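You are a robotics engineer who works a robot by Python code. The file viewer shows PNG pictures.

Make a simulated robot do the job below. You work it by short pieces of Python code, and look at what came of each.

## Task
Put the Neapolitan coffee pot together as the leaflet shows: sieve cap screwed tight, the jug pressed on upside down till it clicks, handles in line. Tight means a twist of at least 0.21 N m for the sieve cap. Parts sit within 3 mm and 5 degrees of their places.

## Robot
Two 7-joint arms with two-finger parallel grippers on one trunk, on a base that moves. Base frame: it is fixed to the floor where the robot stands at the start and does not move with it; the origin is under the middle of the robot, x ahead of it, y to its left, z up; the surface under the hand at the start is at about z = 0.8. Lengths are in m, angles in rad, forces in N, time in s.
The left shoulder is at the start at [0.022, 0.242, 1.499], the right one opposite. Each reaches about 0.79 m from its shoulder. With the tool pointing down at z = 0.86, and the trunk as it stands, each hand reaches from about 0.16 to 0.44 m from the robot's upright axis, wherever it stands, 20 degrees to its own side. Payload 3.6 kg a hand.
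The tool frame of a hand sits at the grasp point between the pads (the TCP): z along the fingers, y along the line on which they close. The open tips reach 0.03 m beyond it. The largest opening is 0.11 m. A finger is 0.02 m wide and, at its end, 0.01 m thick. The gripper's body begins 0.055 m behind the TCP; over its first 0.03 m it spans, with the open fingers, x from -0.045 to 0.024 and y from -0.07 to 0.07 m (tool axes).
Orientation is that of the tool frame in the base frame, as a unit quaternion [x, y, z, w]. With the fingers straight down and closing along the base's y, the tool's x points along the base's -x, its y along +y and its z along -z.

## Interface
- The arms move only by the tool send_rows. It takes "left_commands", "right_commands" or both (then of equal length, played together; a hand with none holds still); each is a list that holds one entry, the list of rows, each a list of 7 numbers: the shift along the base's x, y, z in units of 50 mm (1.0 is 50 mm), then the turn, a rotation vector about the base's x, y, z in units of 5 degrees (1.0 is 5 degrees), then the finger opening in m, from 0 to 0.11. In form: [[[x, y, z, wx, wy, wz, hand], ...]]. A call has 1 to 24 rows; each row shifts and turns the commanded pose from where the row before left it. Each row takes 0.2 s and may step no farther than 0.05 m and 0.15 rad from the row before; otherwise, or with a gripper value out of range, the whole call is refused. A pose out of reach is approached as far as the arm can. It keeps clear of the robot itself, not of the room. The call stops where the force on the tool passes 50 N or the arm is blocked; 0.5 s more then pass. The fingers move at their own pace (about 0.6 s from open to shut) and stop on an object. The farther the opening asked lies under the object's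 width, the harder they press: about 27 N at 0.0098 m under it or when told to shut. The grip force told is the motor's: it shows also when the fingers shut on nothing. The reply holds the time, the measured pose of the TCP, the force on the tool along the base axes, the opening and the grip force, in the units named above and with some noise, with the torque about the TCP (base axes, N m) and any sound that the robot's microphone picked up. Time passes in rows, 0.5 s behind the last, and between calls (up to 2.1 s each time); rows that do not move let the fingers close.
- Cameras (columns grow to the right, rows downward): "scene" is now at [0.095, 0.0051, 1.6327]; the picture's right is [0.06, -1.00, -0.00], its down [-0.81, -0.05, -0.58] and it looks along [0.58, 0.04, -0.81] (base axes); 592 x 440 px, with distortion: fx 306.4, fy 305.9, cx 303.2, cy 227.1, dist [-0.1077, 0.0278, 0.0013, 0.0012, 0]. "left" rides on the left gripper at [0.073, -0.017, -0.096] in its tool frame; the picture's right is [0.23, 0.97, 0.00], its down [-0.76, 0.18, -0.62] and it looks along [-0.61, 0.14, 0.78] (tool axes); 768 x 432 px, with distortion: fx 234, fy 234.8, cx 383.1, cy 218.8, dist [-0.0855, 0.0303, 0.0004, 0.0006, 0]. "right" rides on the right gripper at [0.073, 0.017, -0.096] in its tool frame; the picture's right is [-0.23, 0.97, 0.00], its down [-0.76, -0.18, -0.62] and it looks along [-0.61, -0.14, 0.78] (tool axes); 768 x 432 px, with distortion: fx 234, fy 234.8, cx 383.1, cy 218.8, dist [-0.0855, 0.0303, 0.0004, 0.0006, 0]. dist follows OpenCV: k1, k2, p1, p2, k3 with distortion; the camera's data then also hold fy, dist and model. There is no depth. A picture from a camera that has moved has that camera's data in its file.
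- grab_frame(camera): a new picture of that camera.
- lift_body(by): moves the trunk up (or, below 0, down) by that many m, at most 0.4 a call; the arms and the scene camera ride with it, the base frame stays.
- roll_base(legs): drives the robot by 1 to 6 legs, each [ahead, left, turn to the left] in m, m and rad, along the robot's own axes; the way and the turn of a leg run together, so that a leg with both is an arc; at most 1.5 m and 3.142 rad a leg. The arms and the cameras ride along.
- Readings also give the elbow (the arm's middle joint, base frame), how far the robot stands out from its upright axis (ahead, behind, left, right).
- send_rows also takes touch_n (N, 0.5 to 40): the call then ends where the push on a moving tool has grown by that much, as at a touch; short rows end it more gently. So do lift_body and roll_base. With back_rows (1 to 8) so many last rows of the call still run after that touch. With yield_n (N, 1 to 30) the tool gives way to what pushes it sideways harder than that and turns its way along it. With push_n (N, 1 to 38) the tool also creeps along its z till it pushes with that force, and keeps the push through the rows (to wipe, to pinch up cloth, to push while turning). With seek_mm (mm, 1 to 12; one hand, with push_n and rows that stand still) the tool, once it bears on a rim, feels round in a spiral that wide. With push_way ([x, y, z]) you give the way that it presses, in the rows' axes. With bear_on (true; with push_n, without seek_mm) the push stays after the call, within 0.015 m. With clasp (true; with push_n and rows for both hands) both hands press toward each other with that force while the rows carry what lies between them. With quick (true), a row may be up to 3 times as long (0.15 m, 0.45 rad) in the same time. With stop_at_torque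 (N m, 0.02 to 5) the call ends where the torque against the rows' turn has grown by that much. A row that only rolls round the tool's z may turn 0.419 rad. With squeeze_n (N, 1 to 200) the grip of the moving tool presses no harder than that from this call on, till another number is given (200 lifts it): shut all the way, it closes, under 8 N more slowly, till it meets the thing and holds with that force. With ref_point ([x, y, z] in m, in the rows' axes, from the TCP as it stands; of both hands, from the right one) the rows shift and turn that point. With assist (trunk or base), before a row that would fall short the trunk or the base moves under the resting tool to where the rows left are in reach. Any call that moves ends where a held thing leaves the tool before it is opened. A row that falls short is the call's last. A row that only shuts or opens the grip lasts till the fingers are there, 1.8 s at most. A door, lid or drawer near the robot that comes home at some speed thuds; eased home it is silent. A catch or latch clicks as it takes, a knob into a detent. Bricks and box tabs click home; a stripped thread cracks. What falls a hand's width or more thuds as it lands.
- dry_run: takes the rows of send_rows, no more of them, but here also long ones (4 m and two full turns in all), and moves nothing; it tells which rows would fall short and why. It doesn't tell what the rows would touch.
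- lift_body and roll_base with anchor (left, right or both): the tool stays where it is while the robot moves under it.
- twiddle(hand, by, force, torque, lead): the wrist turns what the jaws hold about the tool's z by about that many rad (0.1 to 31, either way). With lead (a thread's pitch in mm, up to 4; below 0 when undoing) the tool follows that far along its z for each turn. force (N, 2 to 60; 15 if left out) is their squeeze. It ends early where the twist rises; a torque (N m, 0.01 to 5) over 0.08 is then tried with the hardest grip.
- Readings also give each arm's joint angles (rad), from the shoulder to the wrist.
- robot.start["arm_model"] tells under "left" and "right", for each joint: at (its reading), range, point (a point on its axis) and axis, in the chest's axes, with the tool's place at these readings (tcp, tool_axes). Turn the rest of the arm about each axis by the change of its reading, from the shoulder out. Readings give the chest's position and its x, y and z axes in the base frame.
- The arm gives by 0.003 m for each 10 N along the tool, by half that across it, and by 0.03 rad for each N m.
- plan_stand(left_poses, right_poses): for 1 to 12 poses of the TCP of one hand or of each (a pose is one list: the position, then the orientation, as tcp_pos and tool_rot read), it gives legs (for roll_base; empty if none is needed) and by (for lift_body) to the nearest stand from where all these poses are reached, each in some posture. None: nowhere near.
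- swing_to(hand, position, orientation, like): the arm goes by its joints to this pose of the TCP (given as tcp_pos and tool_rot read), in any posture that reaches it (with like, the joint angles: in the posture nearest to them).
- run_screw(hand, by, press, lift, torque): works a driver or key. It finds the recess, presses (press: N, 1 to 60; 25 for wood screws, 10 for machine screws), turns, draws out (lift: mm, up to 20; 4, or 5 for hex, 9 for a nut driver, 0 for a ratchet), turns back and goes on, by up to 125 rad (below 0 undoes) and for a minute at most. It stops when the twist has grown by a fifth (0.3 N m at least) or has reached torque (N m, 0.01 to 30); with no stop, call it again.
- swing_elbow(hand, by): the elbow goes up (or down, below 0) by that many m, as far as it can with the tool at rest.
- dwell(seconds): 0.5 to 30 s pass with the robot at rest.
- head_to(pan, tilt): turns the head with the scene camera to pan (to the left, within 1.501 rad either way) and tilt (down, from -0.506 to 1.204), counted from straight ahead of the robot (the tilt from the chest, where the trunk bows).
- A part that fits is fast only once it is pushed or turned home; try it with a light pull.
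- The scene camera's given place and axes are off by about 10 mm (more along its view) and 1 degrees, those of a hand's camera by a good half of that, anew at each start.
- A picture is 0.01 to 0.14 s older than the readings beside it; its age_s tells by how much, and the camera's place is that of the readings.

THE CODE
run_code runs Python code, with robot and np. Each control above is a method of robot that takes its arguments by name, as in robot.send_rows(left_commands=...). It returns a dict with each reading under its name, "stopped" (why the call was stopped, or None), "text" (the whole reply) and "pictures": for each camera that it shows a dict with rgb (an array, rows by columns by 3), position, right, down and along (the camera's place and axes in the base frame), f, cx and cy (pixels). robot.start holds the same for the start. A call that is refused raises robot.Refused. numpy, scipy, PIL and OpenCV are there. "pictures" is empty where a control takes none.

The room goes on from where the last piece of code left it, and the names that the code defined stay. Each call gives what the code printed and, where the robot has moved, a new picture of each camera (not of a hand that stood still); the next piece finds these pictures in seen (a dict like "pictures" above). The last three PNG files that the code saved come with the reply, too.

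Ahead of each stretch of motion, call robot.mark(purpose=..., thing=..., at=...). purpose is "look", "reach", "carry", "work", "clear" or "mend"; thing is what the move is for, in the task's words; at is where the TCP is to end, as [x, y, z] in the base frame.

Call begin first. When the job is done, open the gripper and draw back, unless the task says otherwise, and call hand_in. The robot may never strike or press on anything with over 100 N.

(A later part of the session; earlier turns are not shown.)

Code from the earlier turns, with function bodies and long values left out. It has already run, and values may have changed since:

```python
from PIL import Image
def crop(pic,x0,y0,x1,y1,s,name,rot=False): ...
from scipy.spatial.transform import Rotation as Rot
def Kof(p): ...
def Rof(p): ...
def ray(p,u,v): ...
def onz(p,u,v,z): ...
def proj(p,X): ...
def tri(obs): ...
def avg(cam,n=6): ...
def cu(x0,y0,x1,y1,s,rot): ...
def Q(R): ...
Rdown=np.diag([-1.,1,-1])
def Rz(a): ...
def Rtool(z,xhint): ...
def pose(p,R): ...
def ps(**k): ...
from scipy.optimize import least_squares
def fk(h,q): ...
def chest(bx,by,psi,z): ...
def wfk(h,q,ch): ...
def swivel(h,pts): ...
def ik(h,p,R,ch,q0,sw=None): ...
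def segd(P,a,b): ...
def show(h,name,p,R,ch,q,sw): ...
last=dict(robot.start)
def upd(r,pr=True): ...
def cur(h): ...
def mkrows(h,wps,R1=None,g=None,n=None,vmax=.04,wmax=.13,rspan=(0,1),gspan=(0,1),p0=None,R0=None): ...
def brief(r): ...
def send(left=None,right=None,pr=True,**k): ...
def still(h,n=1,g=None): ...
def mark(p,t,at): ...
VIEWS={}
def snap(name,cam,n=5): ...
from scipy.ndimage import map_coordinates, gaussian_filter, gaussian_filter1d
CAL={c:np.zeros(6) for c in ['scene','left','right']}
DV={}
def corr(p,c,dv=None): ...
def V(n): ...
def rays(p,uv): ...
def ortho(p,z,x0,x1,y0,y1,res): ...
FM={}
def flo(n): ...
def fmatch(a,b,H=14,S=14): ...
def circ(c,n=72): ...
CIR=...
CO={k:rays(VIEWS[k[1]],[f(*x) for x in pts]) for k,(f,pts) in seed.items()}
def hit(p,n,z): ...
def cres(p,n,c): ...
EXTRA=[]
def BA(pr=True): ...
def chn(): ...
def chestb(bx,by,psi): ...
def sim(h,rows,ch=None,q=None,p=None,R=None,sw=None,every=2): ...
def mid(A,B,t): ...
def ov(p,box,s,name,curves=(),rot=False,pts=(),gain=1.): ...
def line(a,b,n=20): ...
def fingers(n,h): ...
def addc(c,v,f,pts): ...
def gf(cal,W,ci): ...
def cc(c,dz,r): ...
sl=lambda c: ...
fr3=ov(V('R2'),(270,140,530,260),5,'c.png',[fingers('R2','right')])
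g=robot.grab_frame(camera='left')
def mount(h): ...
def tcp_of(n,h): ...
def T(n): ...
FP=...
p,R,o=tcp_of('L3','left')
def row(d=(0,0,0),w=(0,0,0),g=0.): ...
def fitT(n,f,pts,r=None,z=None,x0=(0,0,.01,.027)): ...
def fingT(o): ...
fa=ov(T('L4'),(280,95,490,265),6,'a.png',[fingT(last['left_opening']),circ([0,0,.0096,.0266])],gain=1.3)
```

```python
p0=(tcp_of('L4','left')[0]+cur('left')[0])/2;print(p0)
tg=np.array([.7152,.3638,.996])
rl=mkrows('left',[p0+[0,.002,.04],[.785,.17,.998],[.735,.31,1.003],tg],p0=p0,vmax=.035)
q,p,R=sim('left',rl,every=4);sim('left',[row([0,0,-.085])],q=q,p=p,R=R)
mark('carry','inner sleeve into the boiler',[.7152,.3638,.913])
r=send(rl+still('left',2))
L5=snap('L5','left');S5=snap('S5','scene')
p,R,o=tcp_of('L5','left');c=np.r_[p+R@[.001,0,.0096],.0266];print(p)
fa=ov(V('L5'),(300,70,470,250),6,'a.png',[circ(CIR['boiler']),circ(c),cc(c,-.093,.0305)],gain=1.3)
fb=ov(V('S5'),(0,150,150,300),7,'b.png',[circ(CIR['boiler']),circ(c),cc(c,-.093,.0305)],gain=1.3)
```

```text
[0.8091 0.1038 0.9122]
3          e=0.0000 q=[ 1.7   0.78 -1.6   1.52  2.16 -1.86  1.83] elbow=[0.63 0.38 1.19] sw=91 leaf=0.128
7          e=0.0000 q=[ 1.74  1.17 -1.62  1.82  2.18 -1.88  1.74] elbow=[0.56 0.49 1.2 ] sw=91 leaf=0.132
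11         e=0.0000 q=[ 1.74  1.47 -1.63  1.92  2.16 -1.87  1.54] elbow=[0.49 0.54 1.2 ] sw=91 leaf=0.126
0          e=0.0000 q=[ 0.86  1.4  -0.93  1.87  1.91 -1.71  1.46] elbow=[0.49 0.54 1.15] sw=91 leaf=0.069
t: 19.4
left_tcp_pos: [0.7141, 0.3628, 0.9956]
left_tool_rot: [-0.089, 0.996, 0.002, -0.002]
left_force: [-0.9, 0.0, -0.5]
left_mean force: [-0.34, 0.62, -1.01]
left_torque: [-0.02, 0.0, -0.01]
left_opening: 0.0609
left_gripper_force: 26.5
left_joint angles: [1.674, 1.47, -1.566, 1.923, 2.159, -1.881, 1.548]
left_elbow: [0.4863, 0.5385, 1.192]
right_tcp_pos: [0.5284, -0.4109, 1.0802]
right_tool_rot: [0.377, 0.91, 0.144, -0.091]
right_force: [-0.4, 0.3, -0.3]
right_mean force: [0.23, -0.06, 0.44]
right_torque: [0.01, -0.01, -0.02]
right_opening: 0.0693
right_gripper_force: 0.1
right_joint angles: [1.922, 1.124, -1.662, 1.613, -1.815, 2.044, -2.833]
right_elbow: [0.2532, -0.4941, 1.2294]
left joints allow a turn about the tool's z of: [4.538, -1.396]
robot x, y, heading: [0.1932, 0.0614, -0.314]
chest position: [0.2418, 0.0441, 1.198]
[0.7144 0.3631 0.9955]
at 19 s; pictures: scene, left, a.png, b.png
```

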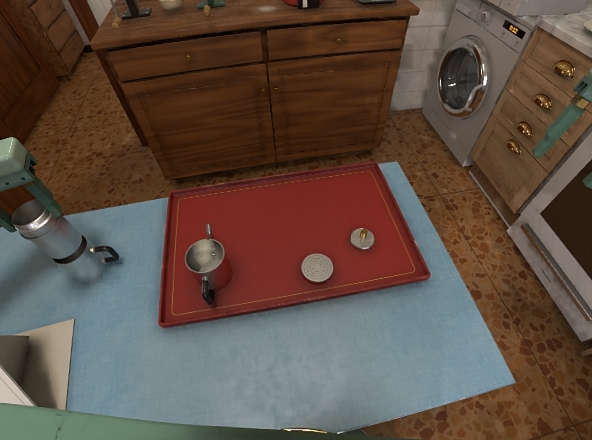

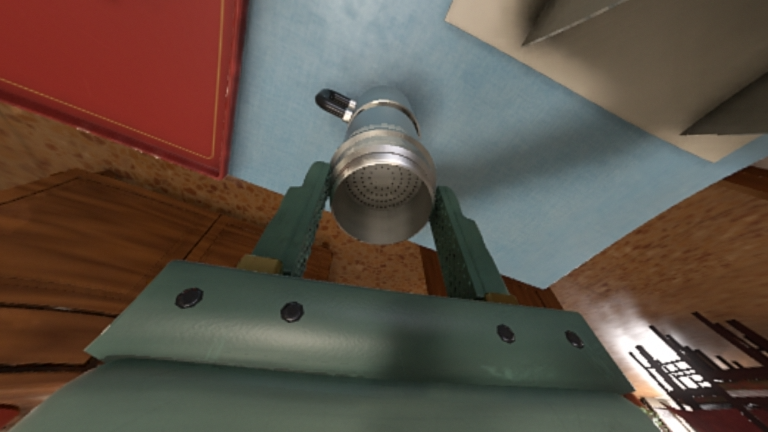

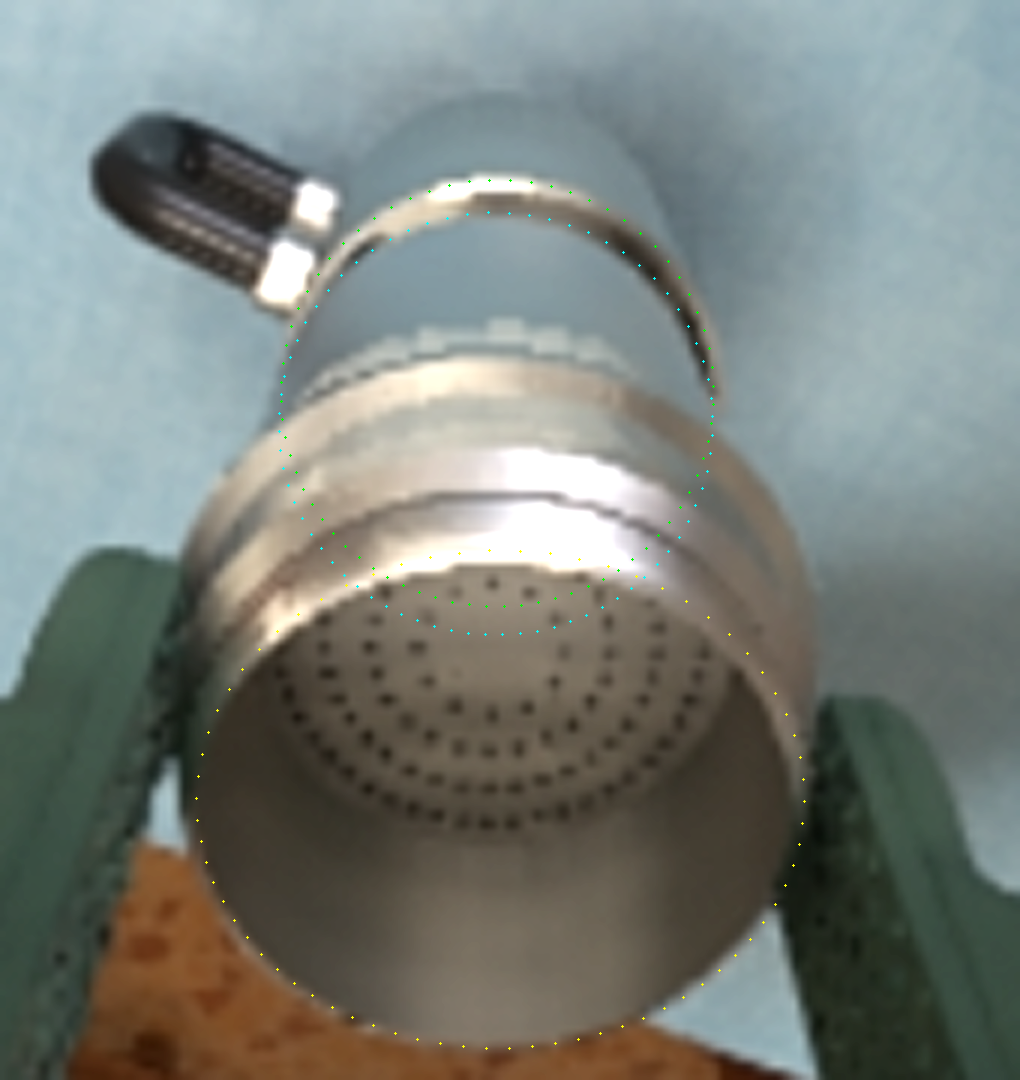

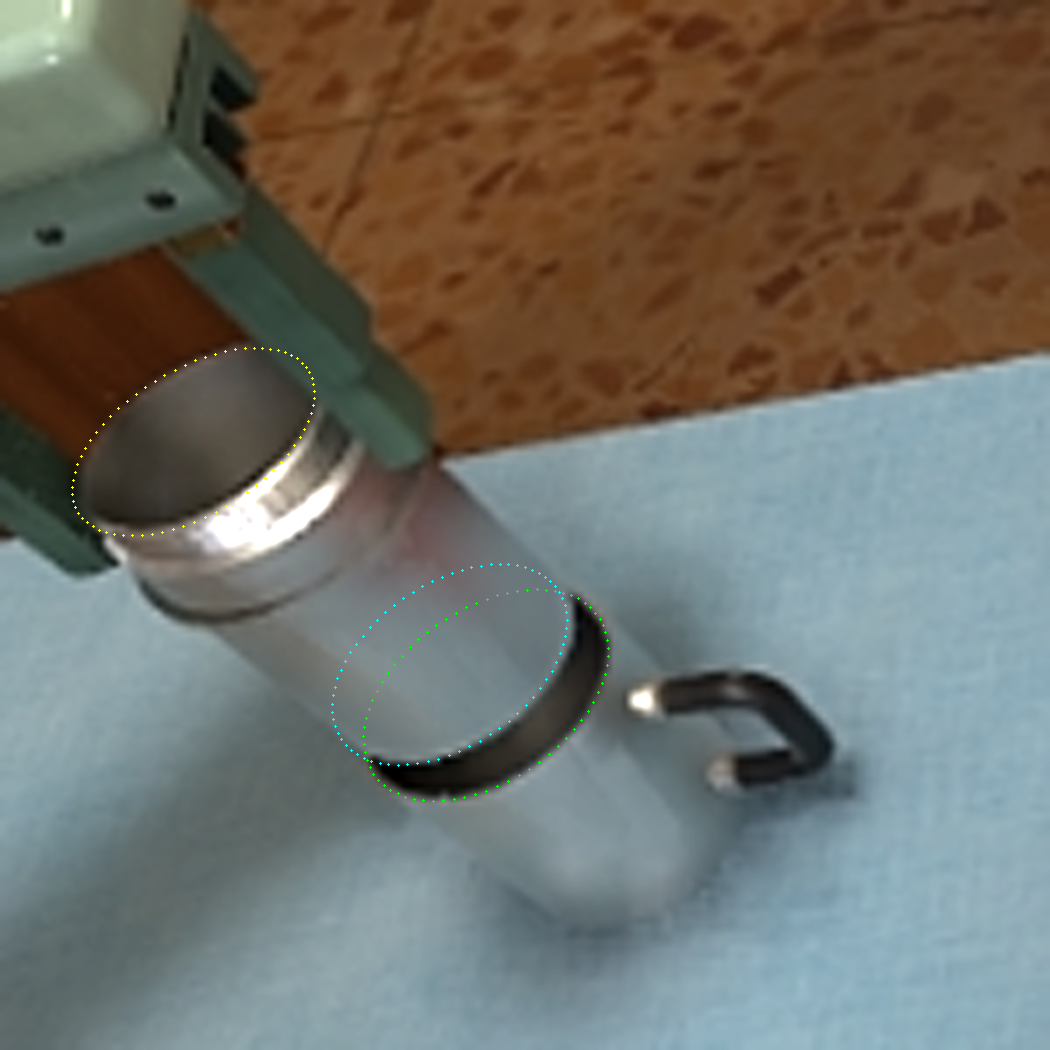

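```python
print(tri([(V('S0'),148,197),(V('S2'),89,105.5)]),tri([(V('S0'),18.7,198.7),(V('L0'),765,315)]))
q=np.array(last['left_joint angles']);ch=chn();a,B,pts=wfk('left',q,ch);print(a,pts[3],swivel('left',pts))
for sw in [95,100,105,110,115]:
    q=show('left','up',a,B,ch,q,sw);q2=q
    for dz in np.linspace(0,.085,6)[1:-1]:q2,_=ik('left',a-[0,0,dz],B,ch,q2,sw)
    show('left','   down',a-[0,0,.085],B,ch,q2,sw)
ov(V('S0'),(0,110,230,240),5,'a.png',[line([.249,.438,1.4125],[.4397,.2393,1.329])+[0,0,0]]+[line([.249,.438,1.4125],[.4397,.2393,1.329])+s*.045*np.array([.62,.31,.72]) for s in(-1,1)])
```

```text
(array([0.6029, 0.4347, 1.0327]), [array([ 5.7, -3.2]), array([-9.,  4.])]) (array([0.5451, 0.7946, 1.0657]), [array([-0.1,  0.4]), array([-0.4,  0.7])])
[0.7141 0.3636 0.9958] [0.4873 0.5419 1.1937] 90.87177176629751
up         e=0.0000 q=[ 2.17  1.46 -2.1   1.92  2.16 -1.8   1.51] elbow=[0.49 0.54 1.21] sw=95 leaf=0.136
   down    e=0.0000 q=[ 1.12  1.42 -1.23  1.87  1.91 -1.64  1.44] elbow=[0.49 0.54 1.16] sw=95 leaf=0.079
up         e=0.0000 q=[ 2.54  1.41 -2.53  1.92  2.16 -1.7   1.46] elbow=[0.49 0.54 1.23] sw=100 leaf=0.149
   down    e=0.0000 q=[ 1.59  1.43 -1.75  1.87  1.92 -1.55  1.41] elbow=[0.5  0.54 1.18] sw=100 leaf=0.091
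up         e=0.0004 q=[ 2.57  1.4  -2.57  1.92  2.16 -1.68  1.45] elbow=[0.49 0.54 1.23] sw=101 leaf=0.151
   down    e=0.0000 q=[ 1.99  1.4  -2.2   1.87  1.93 -1.46  1.38] elbow=[0.5  0.53 1.2 ] sw=105 leaf=0.103
up         e=0.0009 q=[ 2.57  1.39 -2.57  1.92  2.16 -1.68  1.45] elbow=[0.49 0.54 1.23] sw=101 leaf=0.152
   down    e=0.0000 q=[ 2.24  1.35 -2.5   1.87  1.94 -1.37  1.35] elbow=[0.51 0.53 1.22] sw=110 leaf=0.113
up         e=0.0013 q=[ 2.57  1.39 -2.57  1.92  2.16 -1.68  1.45] elbow=[0.49 0.54 1.23] sw=101 leaf=0.152
   down    e=0.0003 q=[ 2.29  1.34 -2.57  1.87  1.95 -1.34  1.34] elbow=[0.51 0.53 1.22] sw=112 leaf=0.117
at 19 s; pictures: a.png
```

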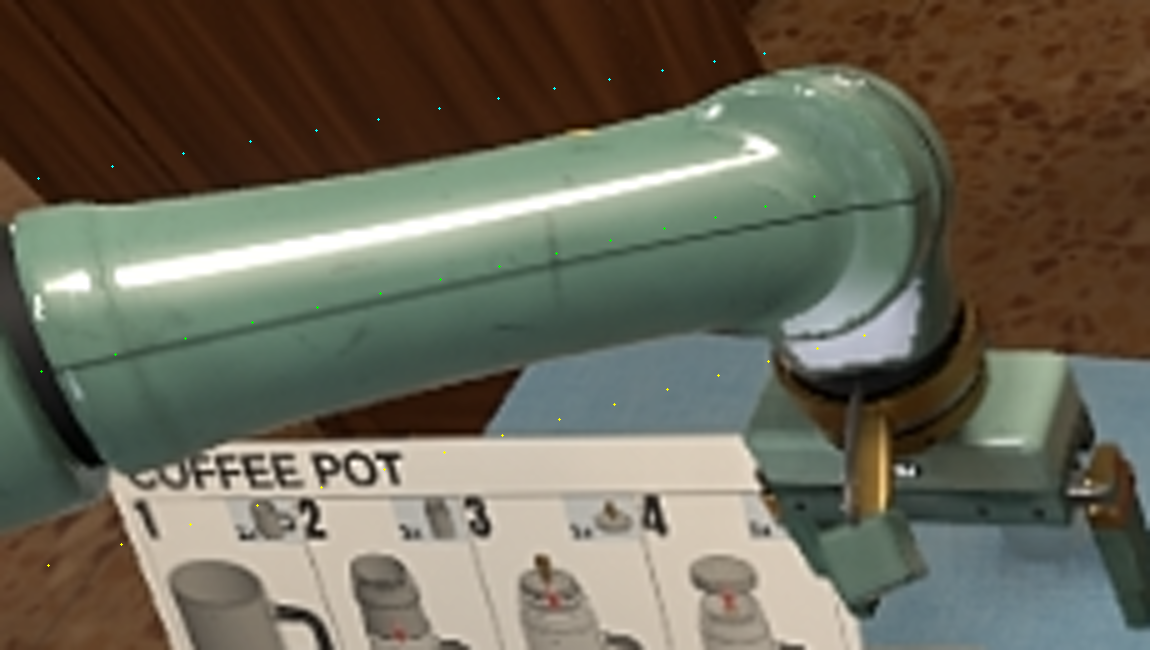

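```python
mark('carry','inner sleeve into the boiler',[.715,.3648,.913])
G=.045
r=send([row([.0006,.0012,-.004],g=G),row([.0002,.0006,-.005],g=G)]+[row([0,0,-.005],g=G)]*16,touch_n=6)
```

```text
t: 23.5
left_tcp_pos: [0.7148, 0.3666, 0.9156]
left_tool_rot: [-0.089, 0.996, 0.002, -0.002]
left_force: [-1.1, 0.4, -1.3]
left_torque: [0.0, -0.02, 0.03]
left_opening: 0.0609
left_gripper_force: 26.6
left_joint angles: [1.492, 1.433, -1.627, 1.868, 1.93, -1.581, 1.41]
left_elbow: [0.4949, 0.5394, 1.1771]
right_tcp_pos: [0.5281, -0.4108, 1.0803]
right_tool_rot: [0.377, 0.911, 0.144, -0.09]
right_force: [-0.4, 0.0, 0.4]
right_torque: [0.01, 0.01, 0.01]
right_opening: 0.0693
right_gripper_force: 0.0
right_joint angles: [1.923, 1.124, -1.662, 1.613, -1.815, 2.044, -2.833]
right_elbow: [0.2532, -0.4941, 1.2294]
left joints allow a turn about the tool's z of: [4.363, -1.571]
robot x, y, heading: [0.1932, 0.0614, -0.314]
chest position: [0.2415, 0.0441, 1.1979]
stopped in row 18 (left hand): the force on the tool changed by as much as was asked; the commanded pose now lies on the row's line, as far along as the tool got
at 24 s; pictures: scene, left
```

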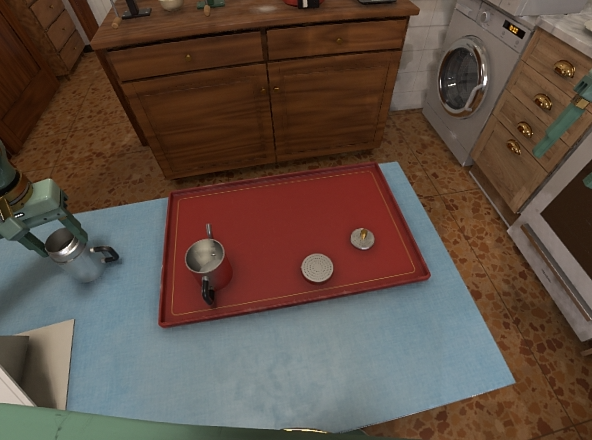

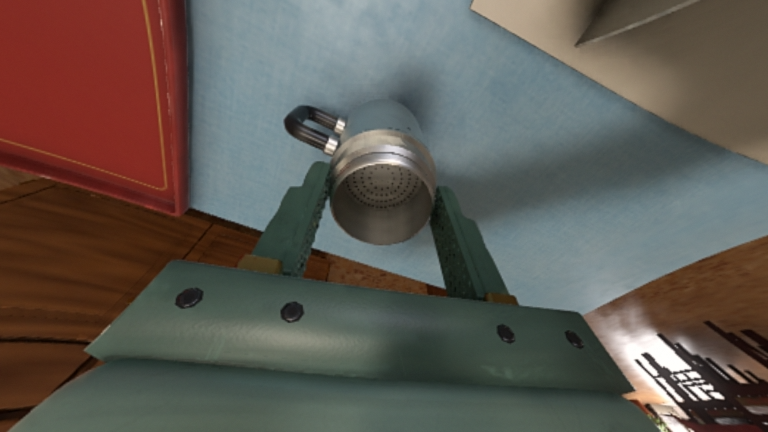

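```python
S6=snap('S6','scene');crop(S6,30,215,130,295,10,'a.png')
mark('work','press the inner sleeve home in the boiler',[.715,.366,.913])
r=send(still('left',5),push_n=18)
L6=snap('L6','left');S7=snap('S7','scene');crop(S7,30,215,130,295,10,'b.png')
fa=ov(V('L6'),(270,85,470,255),6,'c.png',[circ(CIR['boiler'])],gain=1.2);print(tcp_of('L6','left')[0])
```

```text
t: 24.7
left_tcp_pos: [0.7155, 0.3652, 0.9127]
left_tool_rot: [-0.091, 0.996, 0.002, 0.002]
left_force: [-0.6, 1.5, 15.6]
left_mean force: [-0.58, 1.06, 13.26]
left_torque: [0.03, -0.03, 0.08]
left_opening: 0.0609
left_gripper_force: 27.4
left_joint angles: [1.484, 1.429, -1.627, 1.864, 1.916, -1.567, 1.408]
left_elbow: [0.4949, 0.5394, 1.1771]
right_tcp_pos: [0.5282, -0.4115, 1.079]
right_tool_rot: [0.377, 0.91, 0.145, -0.091]
right_force: [0.0, 0.1, 0.3]
right_mean force: [0.27, 0.15, -0.19]
right_torque: [0.02, 0.0, 0.0]
right_opening: 0.0693
right_gripper_force: 0.0
right_joint angles: [1.922, 1.124, -1.662, 1.613, -1.815, 2.044, -2.833]
right_elbow: [0.2532, -0.4941, 1.2294]
left joints allow a turn about the tool's z of: [4.363, -1.571]
robot x, y, heading: [0.1932, 0.0614, -0.314]
chest position: [0.2403, 0.0442, 1.1987]
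[0.7161 0.3656 0.9134]
at 25 s; pictures: scene, a.png, b.png, c.png
```

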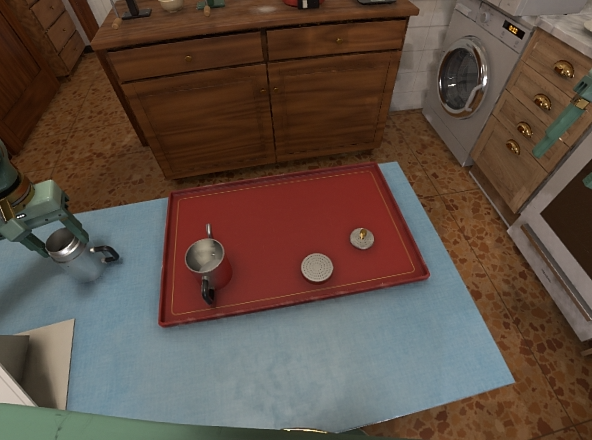

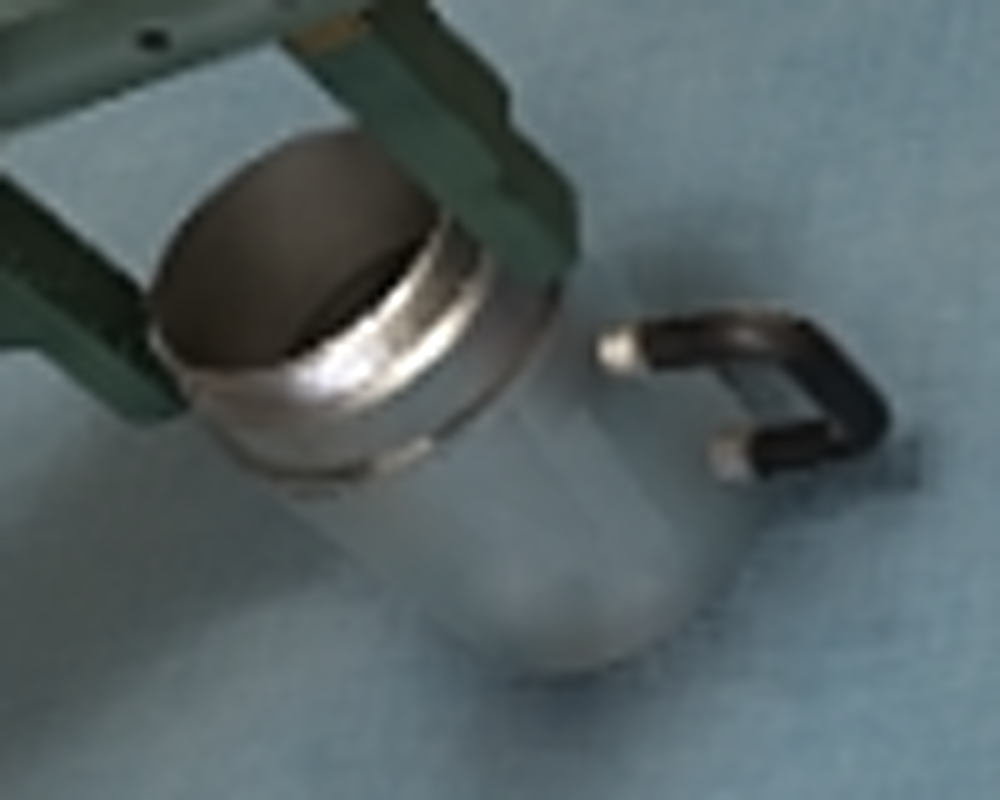

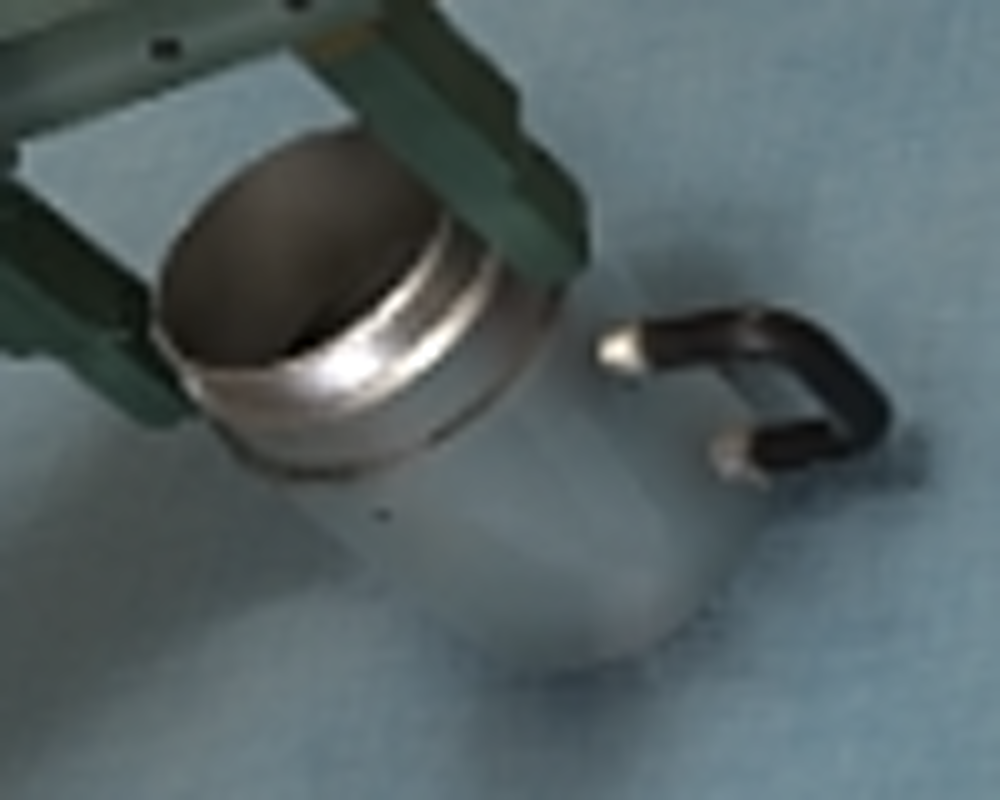

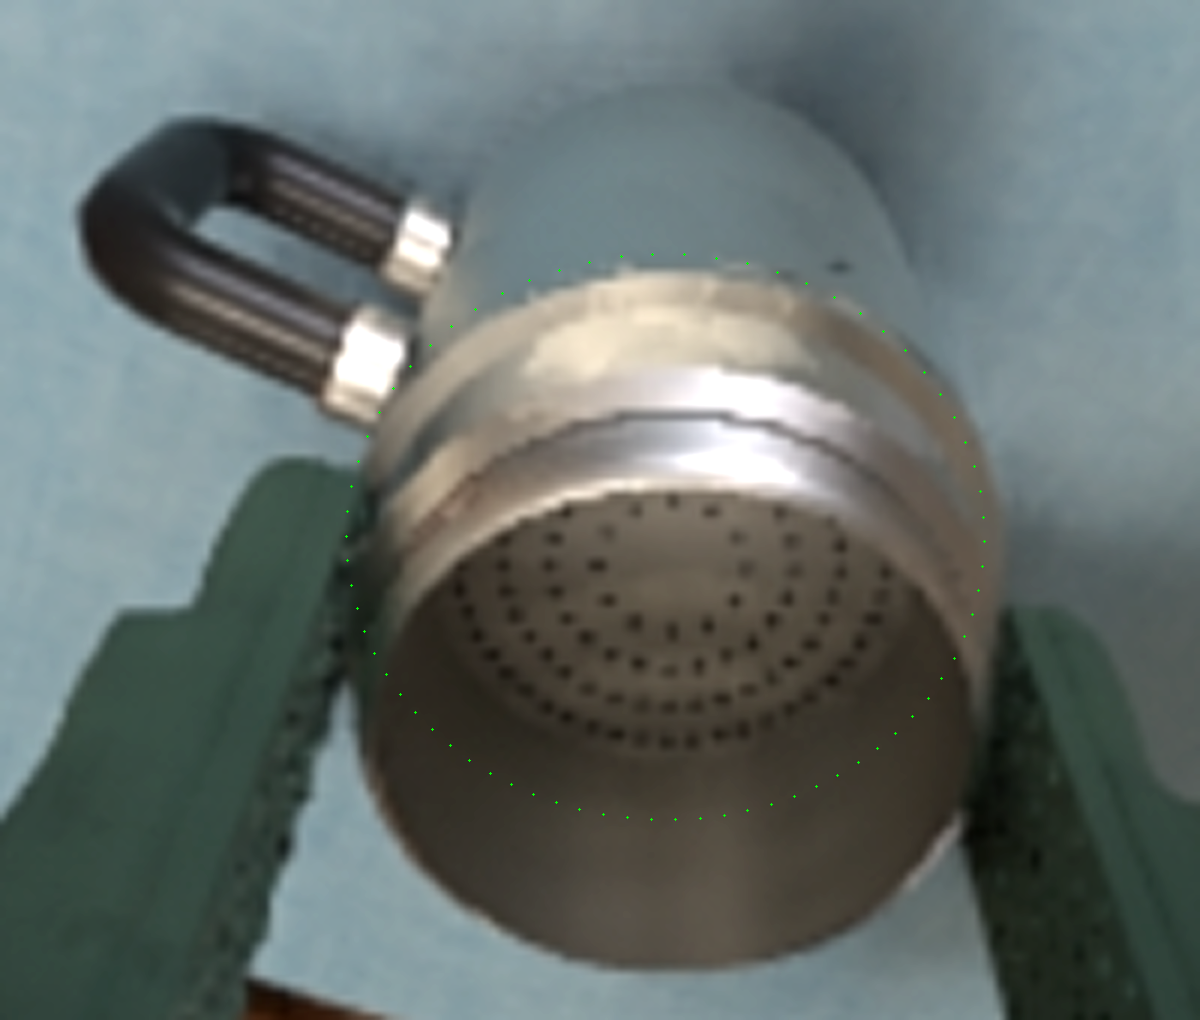

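```python
p=T('L6');u=fa(671,566);d=ray(p,*u);o=p['position']
for x in [0,.001,.002]:print('sieve centre',o+d*(x-o[0])/d[0])
rim=fitT('L6',fa,[(375,715),(675,487),(980,735),(680,970),(455,562),(900,565),(890,905),(455,895)],r=.0266)
c=CIR['disc'];dm=[circ(c),cc(c,.012,.005),cc(c,.022,.005),cc(c,-.006,.025)]
ims=[]
for v in ['R1','R2','S2','S3','L1','L0']:
    u,w=proj(V(v),c[:3]+[0,0,.008])[0].astype(int);ims.append(ov(V(v),(u-23,w-23,u+23,w+23),10,None,dm))
Image.fromarray(np.vstack([np.hstack(ims[:3]),np.hstack(ims[3:])])).save('a.png')
```

```text
sieve centre [ 0.     -0.0007  0.0423]
sieve centre [ 0.001  -0.0009  0.0405]
sieve centre [ 0.002  -0.0011  0.0386]
L6 [-0.0008  0.0001  0.0091  0.0266] [ 0.1 -0.3  0.2 -0.6  0.3 -0.1  0.4 -0.  -0. ]
at 25 s; pictures: a.png
```

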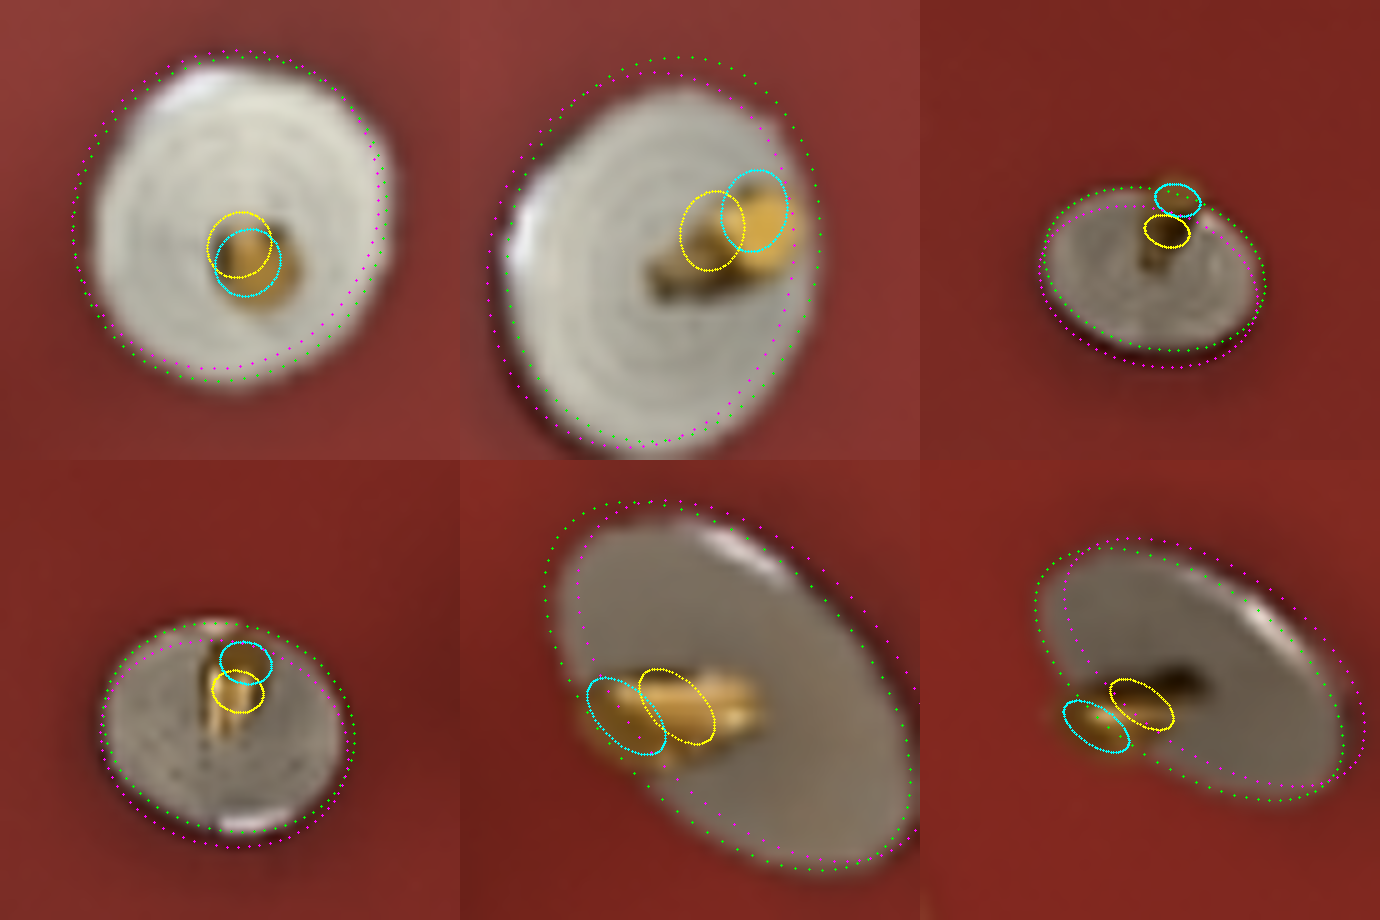

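```python
POT=np.array([.7155,.3655,.904])
p0=cur('left')[0]
mark('clear','inner sleeve',p0+[0,0,.04])
send([row([0,0,.002],g=.078),row([0,0,.004],g=.078),row([0,0,.014],g=.078),row([0,0,.022],g=.078)],pr=False)
p0=cur('left')[0];print(p0)
mark('reach','disc with the brass knob',[.6335,-.182,.856])
rl=mkrows('left',[p0+[-.004,-.025,.025],[.665,.11,.99],[.637,-.13,.95],[.6335,-.182,.895]],Rz(-35)@Rdown,g=.035,gspan=(.15,.7),vmax=.045)
print(robot.dry_run(left_commands=[rl+[row([0,0,-.045],g=.035)]])['text'])
r=send(rl)
L7=snap('L7','left');R3=snap('R3','right');S8=snap('S8','scene')
c=np.array([.6335,-.182,.818,.0248]);dm=[circ(c),cc(c,.023,.0055)]
fa=ov(V('L7'),(310,90,450,230),8,'a.png',dm+[fingers('L7','left')],gain=1.2)
fb=ov(V('R3'),(460,10,600,110),8,'b.png',dm+[fingers('L7','left')],gain=1.2)
```

```text
[0.7163 0.3663 0.9487]
every row is in reach
t: 29.6
left_tcp_pos: [0.6318, -0.1816, 0.896]
left_tool_rot: [0.299, 0.954, 0.002, -0.001]
left_force: [-0.3, -0.7, -0.6]
left_torque: [-0.01, -0.04, 0.02]
left_opening: 0.0364
left_gripper_force: 0.0
left_joint angles: [1.463, -0.164, -1.583, 1.031, 1.897, -1.775, 1.464]
left_elbow: [0.5923, 0.1001, 1.1191]
right_tcp_pos: [0.5285, -0.4117, 1.0802]
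right_tool_rot: [0.376, 0.911, 0.144, -0.09]
right_force: [-0.1, -0.1, 0.2]
right_torque: [0.02, -0.01, 0.04]
right_opening: 0.0693
right_gripper_force: 0.1
right_joint angles: [1.925, 1.124, -1.66, 1.613, -1.815, 2.047, -2.834]
right_elbow: [0.2532, -0.4941, 1.2294]
left joints allow a turn about the tool's z of: [4.363, -1.571]
robot x, y, heading: [0.1932, 0.0614, -0.314]
chest position: [0.2411, 0.0432, 1.1985]
at 30 s; pictures: scene, left, a.png, b.png
```

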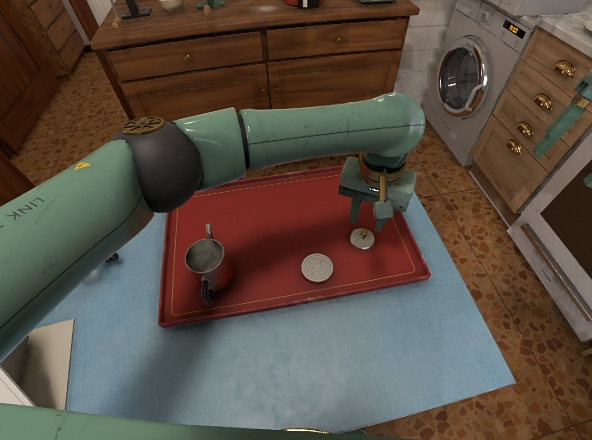

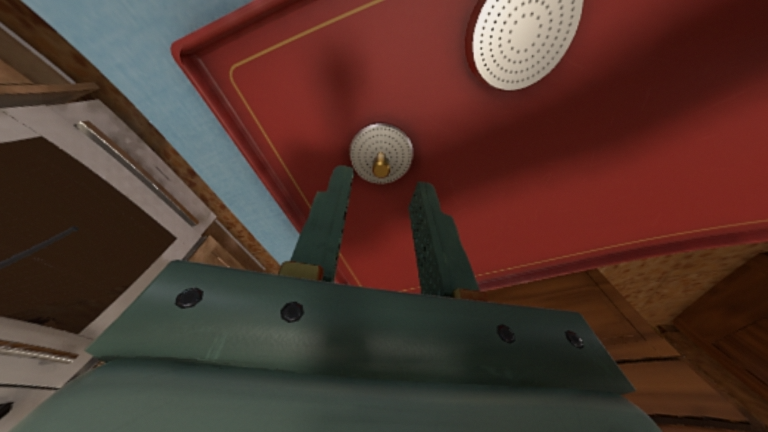

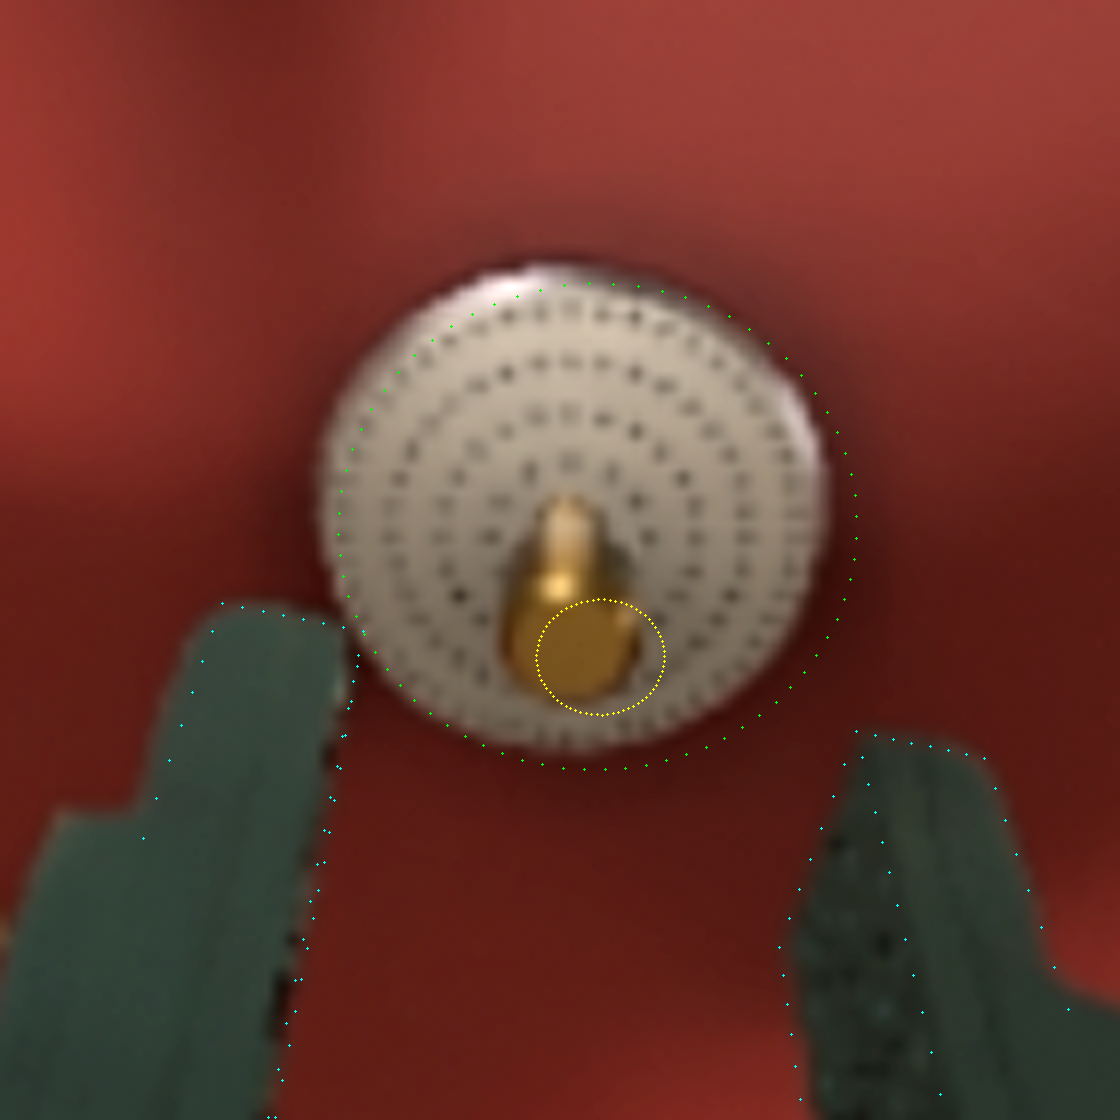

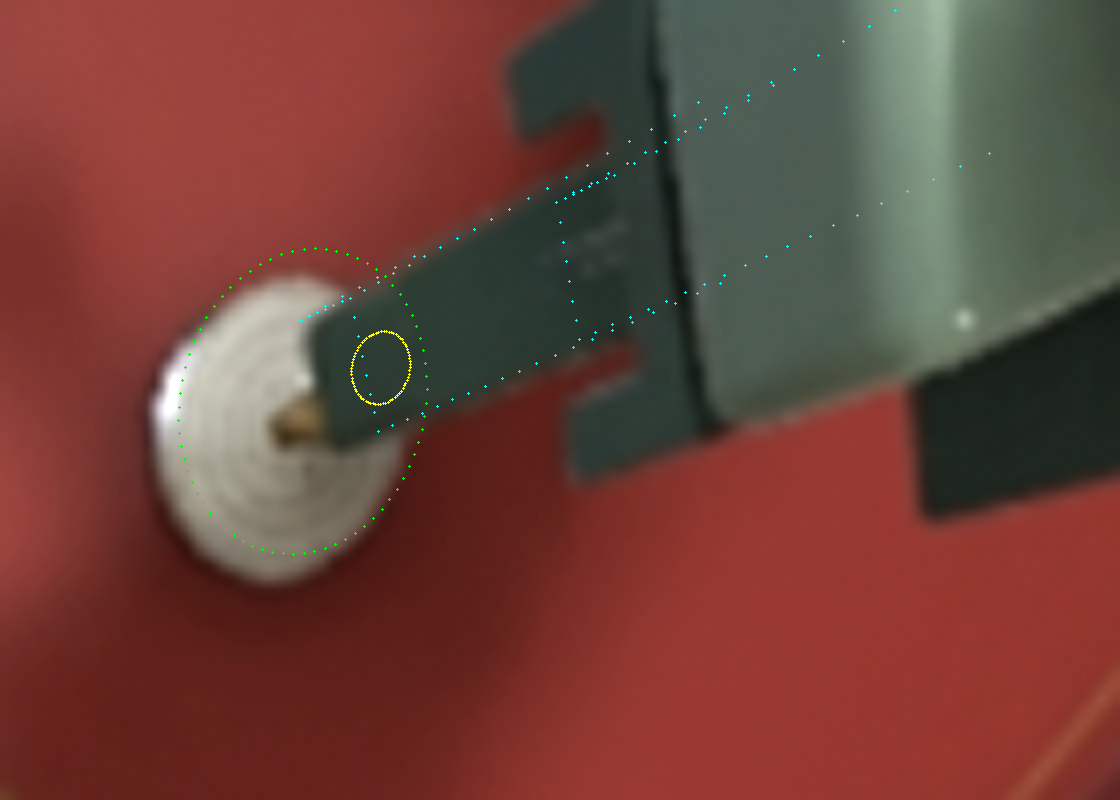

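```python
import inspect
def BA(pr=True):
    cams=list(CAL);vs=sorted({k[1] for k in CO}|{a for k in FM for a in k});cs=[c for c in CIR if any(k[0]==c for k in CO)]
    x0=np.concatenate([CAL[c] for c in cams]+[DV.get(v,np.zeros(6)) for v in vs]+[CIR[c] for c in cs])
    def un(x): return {c:x[6*i:6*i+6] for i,c in enumerate(cams)},{v:x[18+6*i:24+6*i] for i,v in enumerate(vs)},{c:x[18+6*len(vs)+4*i:22+6*len(vs)+4*i] for i,c in enumerate(cs)}
    def f(x,det=False):
        cal,dv,ci=un(x);W={v:corr(VIEWS[v],cal[VIEWS[v]['cam']],dv[v]) for v in vs};r=[];D={}
        for c in cams:r.append(cal[c]/(np.r_[[.01]*3,[.015]*3]*(1 if c=='scene' else .55))*.5)
        for v in vs:r.append(dv[v]/np.r_[[.0008]*3,[.002]*3]*.5*(2 if v[0]=='S' else 1))
        for (a,b),(na,nb) in FM.items():
            Xa,ta=hit(W[a],na,0);Xb,tb=hit(W[b],nb,0);e=((Xa-Xb)[:,:2]/.006);D[a,b]=e;r.append(e.ravel()*min(1,(15/len(e))**.5)*2)
        for (c,v),n in CO.items():
            e=cres(W[v],n,ci[c]);D[c,v]=e;r.append(e*min(1,(10/len(e))**.5)*2)
        for g in EXTRA:r.append(g(cal,W,ci))
        return D if det else np.concatenate(r)
    s=least_squares(f,x0,loss='soft_l1',x_scale=.001,max_nfev=15);cal,dv,ci=un(s.x);CAL.update(cal);DV.update(dv);CIR.update(ci)
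    if pr:
        for c in cams:print(c,CAL[c])
        for c in cs:print(c,CIR[c])
        print({'-'.join(k):round(float(np.median(np.abs(e))),2) for k,e in f(s.x,True).items() if np.median(np.abs(e))>.25})
def edgepts(p,X,w=4,mode='out',chan=lambda a:a[...,1],thr=4):
    # sub-pixel edge along the normals of a closed projected curve; 'out': bright inside
    uv=proj(p,X);t=np.roll(uv,-1,0)-np.roll(uv,1,0);n=np.c_[t[:,1],-t[:,0]];n/=np.linalg.norm(n,axis=1)[:,None]
    if ((uv-uv.mean(0))*n).sum()<0:n=-n
    g=chan(p['rgb'].astype(float));s=np.arange(-w-1.5,w+1.51,.1);out=[]
    for a,b in zip(uv,n):
        q=a+s[:,None]*b
        if q.min()<1 or q[:,0].max()>g.shape[1]-2 or q[:,1].max()>g.shape[0]-2:continue
        v=map_coordinates(g,[q[:,1],q[:,0]],order=1)
        d={'out':-gaussian_filter1d(v,6,order=1)*10,'in':gaussian_filter1d(v,6,order=1)*10,'ridge':-gaussian_filter1d(v-v.mean(),7,order=2)*100}[mode][15:-15]
        k=d.argmax()
        if 0<k<len(d)-1 and d[k]>thr:out.append(q[15+k])
    return np.array(out)
addc('disc','L7',fa,[(319,510),(570,282),(826,500),(575,752),(392,352),(750,345),(752,678),(395,680)])
pc=edgepts(V('L7'),circ(CIR['cap']),6);CO['cap','L7']=rays(L7,pc)
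for v in ['L1','R1','S3']:CO['cap',v]=rays(VIEWS[v],edgepts(V(v),circ(CIR['cap'],36),3))
print({a:fmatch(a,'L7') for a in ['S0','S3','R0','R1','R2']})
FP+=[('L7','left',[.01,-1,.03],fa(345,625)),('L7','left',[.01,1,.03],fa(863,737)),('L7','left',[-.01,1,.03],fa(789,932))]
BA()
p,R,o=tcp_of('L7','left');print(p,DV['L7'],R.T@(CIR['disc'][:3]-p))
dT=fitT('L7',fa,[(319,510),(570,282),(826,500),(575,752),(392,352),(750,345),(752,678),(395,680)],r=CIR['disc'][3],x0=(0,0,.08,.025))
c=CIR['cap'];ov(V('L7'),(455,0,595,105),8,'a.png',[circ(c),cc(c,-.012,c[3])],pts=pc)
```

```text
{'S0': 0, 'S3': 0, 'R0': 0, 'R1': 0, 'R2': 0}
scene [ 0.0043  0.0072 -0.0009  0.0063 -0.0008 -0.0105]
left [ 0.0001 -0.0031  0.0063  0.0067 -0.0024 -0.0042]
right [ 0.0025 -0.0041  0.0094  0.0086 -0.0013  0.0065]
boiler [0.7143 0.3633 0.8758 0.0326]
jug [0.6313 0.1126 0.8814 0.0333]
sleeve [0.8072 0.1033 0.9017 0.0267]
cap [ 0.5918 -0.0774  0.8201  0.0298]
disc [ 0.6353 -0.1848  0.8129  0.0249]
{'sleeve-S2': 0.46, 'boiler-L1': 0.39, 'sleeve-L1': 0.38, 'sleeve-S3': 0.34, 'sleeve-R1': 0.32, 'boiler-L0': 0.28, 'boiler-R0': 0.25, 'cap-R0': 0.65, 'cap-S0': 0.32, 'disc-R0': 0.34, 'disc-L0': 0.31, 'boiler-L2': 0.27, 'sleeve-L3': 0.4}
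[ 0.6316 -0.183   0.8961] [ 0.0002  0.0015 -0.0015  0.0006 -0.0003 -0.0015] [-0.0042  0.0005  0.0832]
L7 [-0.0041  0.0001  0.0857  0.0249] [ 0.4 -0.4  0.3  0.  -0.1  0.2 -0.3 -0.2 -0. ]
at 30 s; pictures: a.png
```

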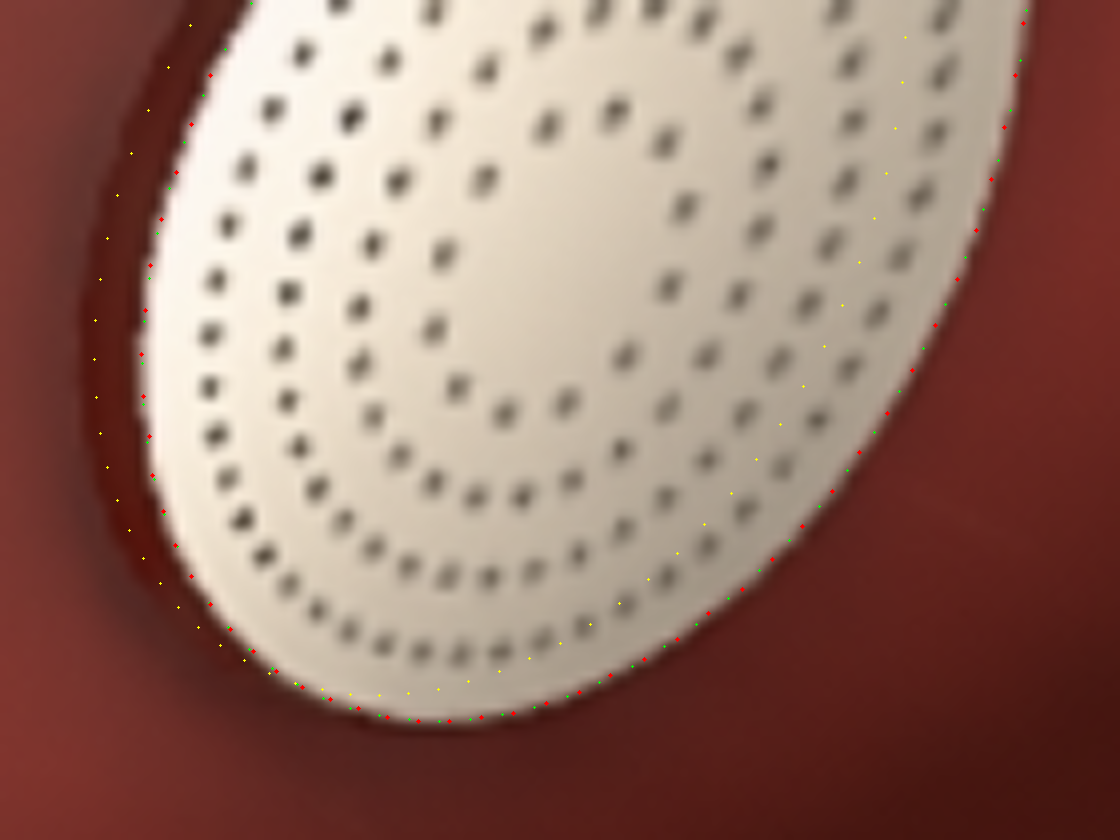

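```python
p0,R=cur('left');d=R@np.array([-.003,0,.0415]);tg=p0+d
mark('reach','disc with the brass knob',tg)
r=send(mkrows('left',[tg+[0,0,.018],tg],g=.024,vmax=.015),pr=False);print(r['left_tcp_pos'],r['left_force'],r['left_opening'])
L8=snap('L8','left');R4=snap('R4','right')
c=np.array([0,0,.0405,.0244])
fa=ov(T('L8'),(315,110,455,240),8,'a.png',[circ(c),cc(c,-.023,.0055),fingT(r['left_opening'])],gain=1.2)
fb=ov(V('R4'),(460,10,600,110),8,'b.png',[],gain=1.2)
```

```text
[0.6339, -0.1836, 0.8546] [-0.1, -1.0, -0.2] 0.0253
at 32 s; pictures: scene, left, a.png, b.png
```

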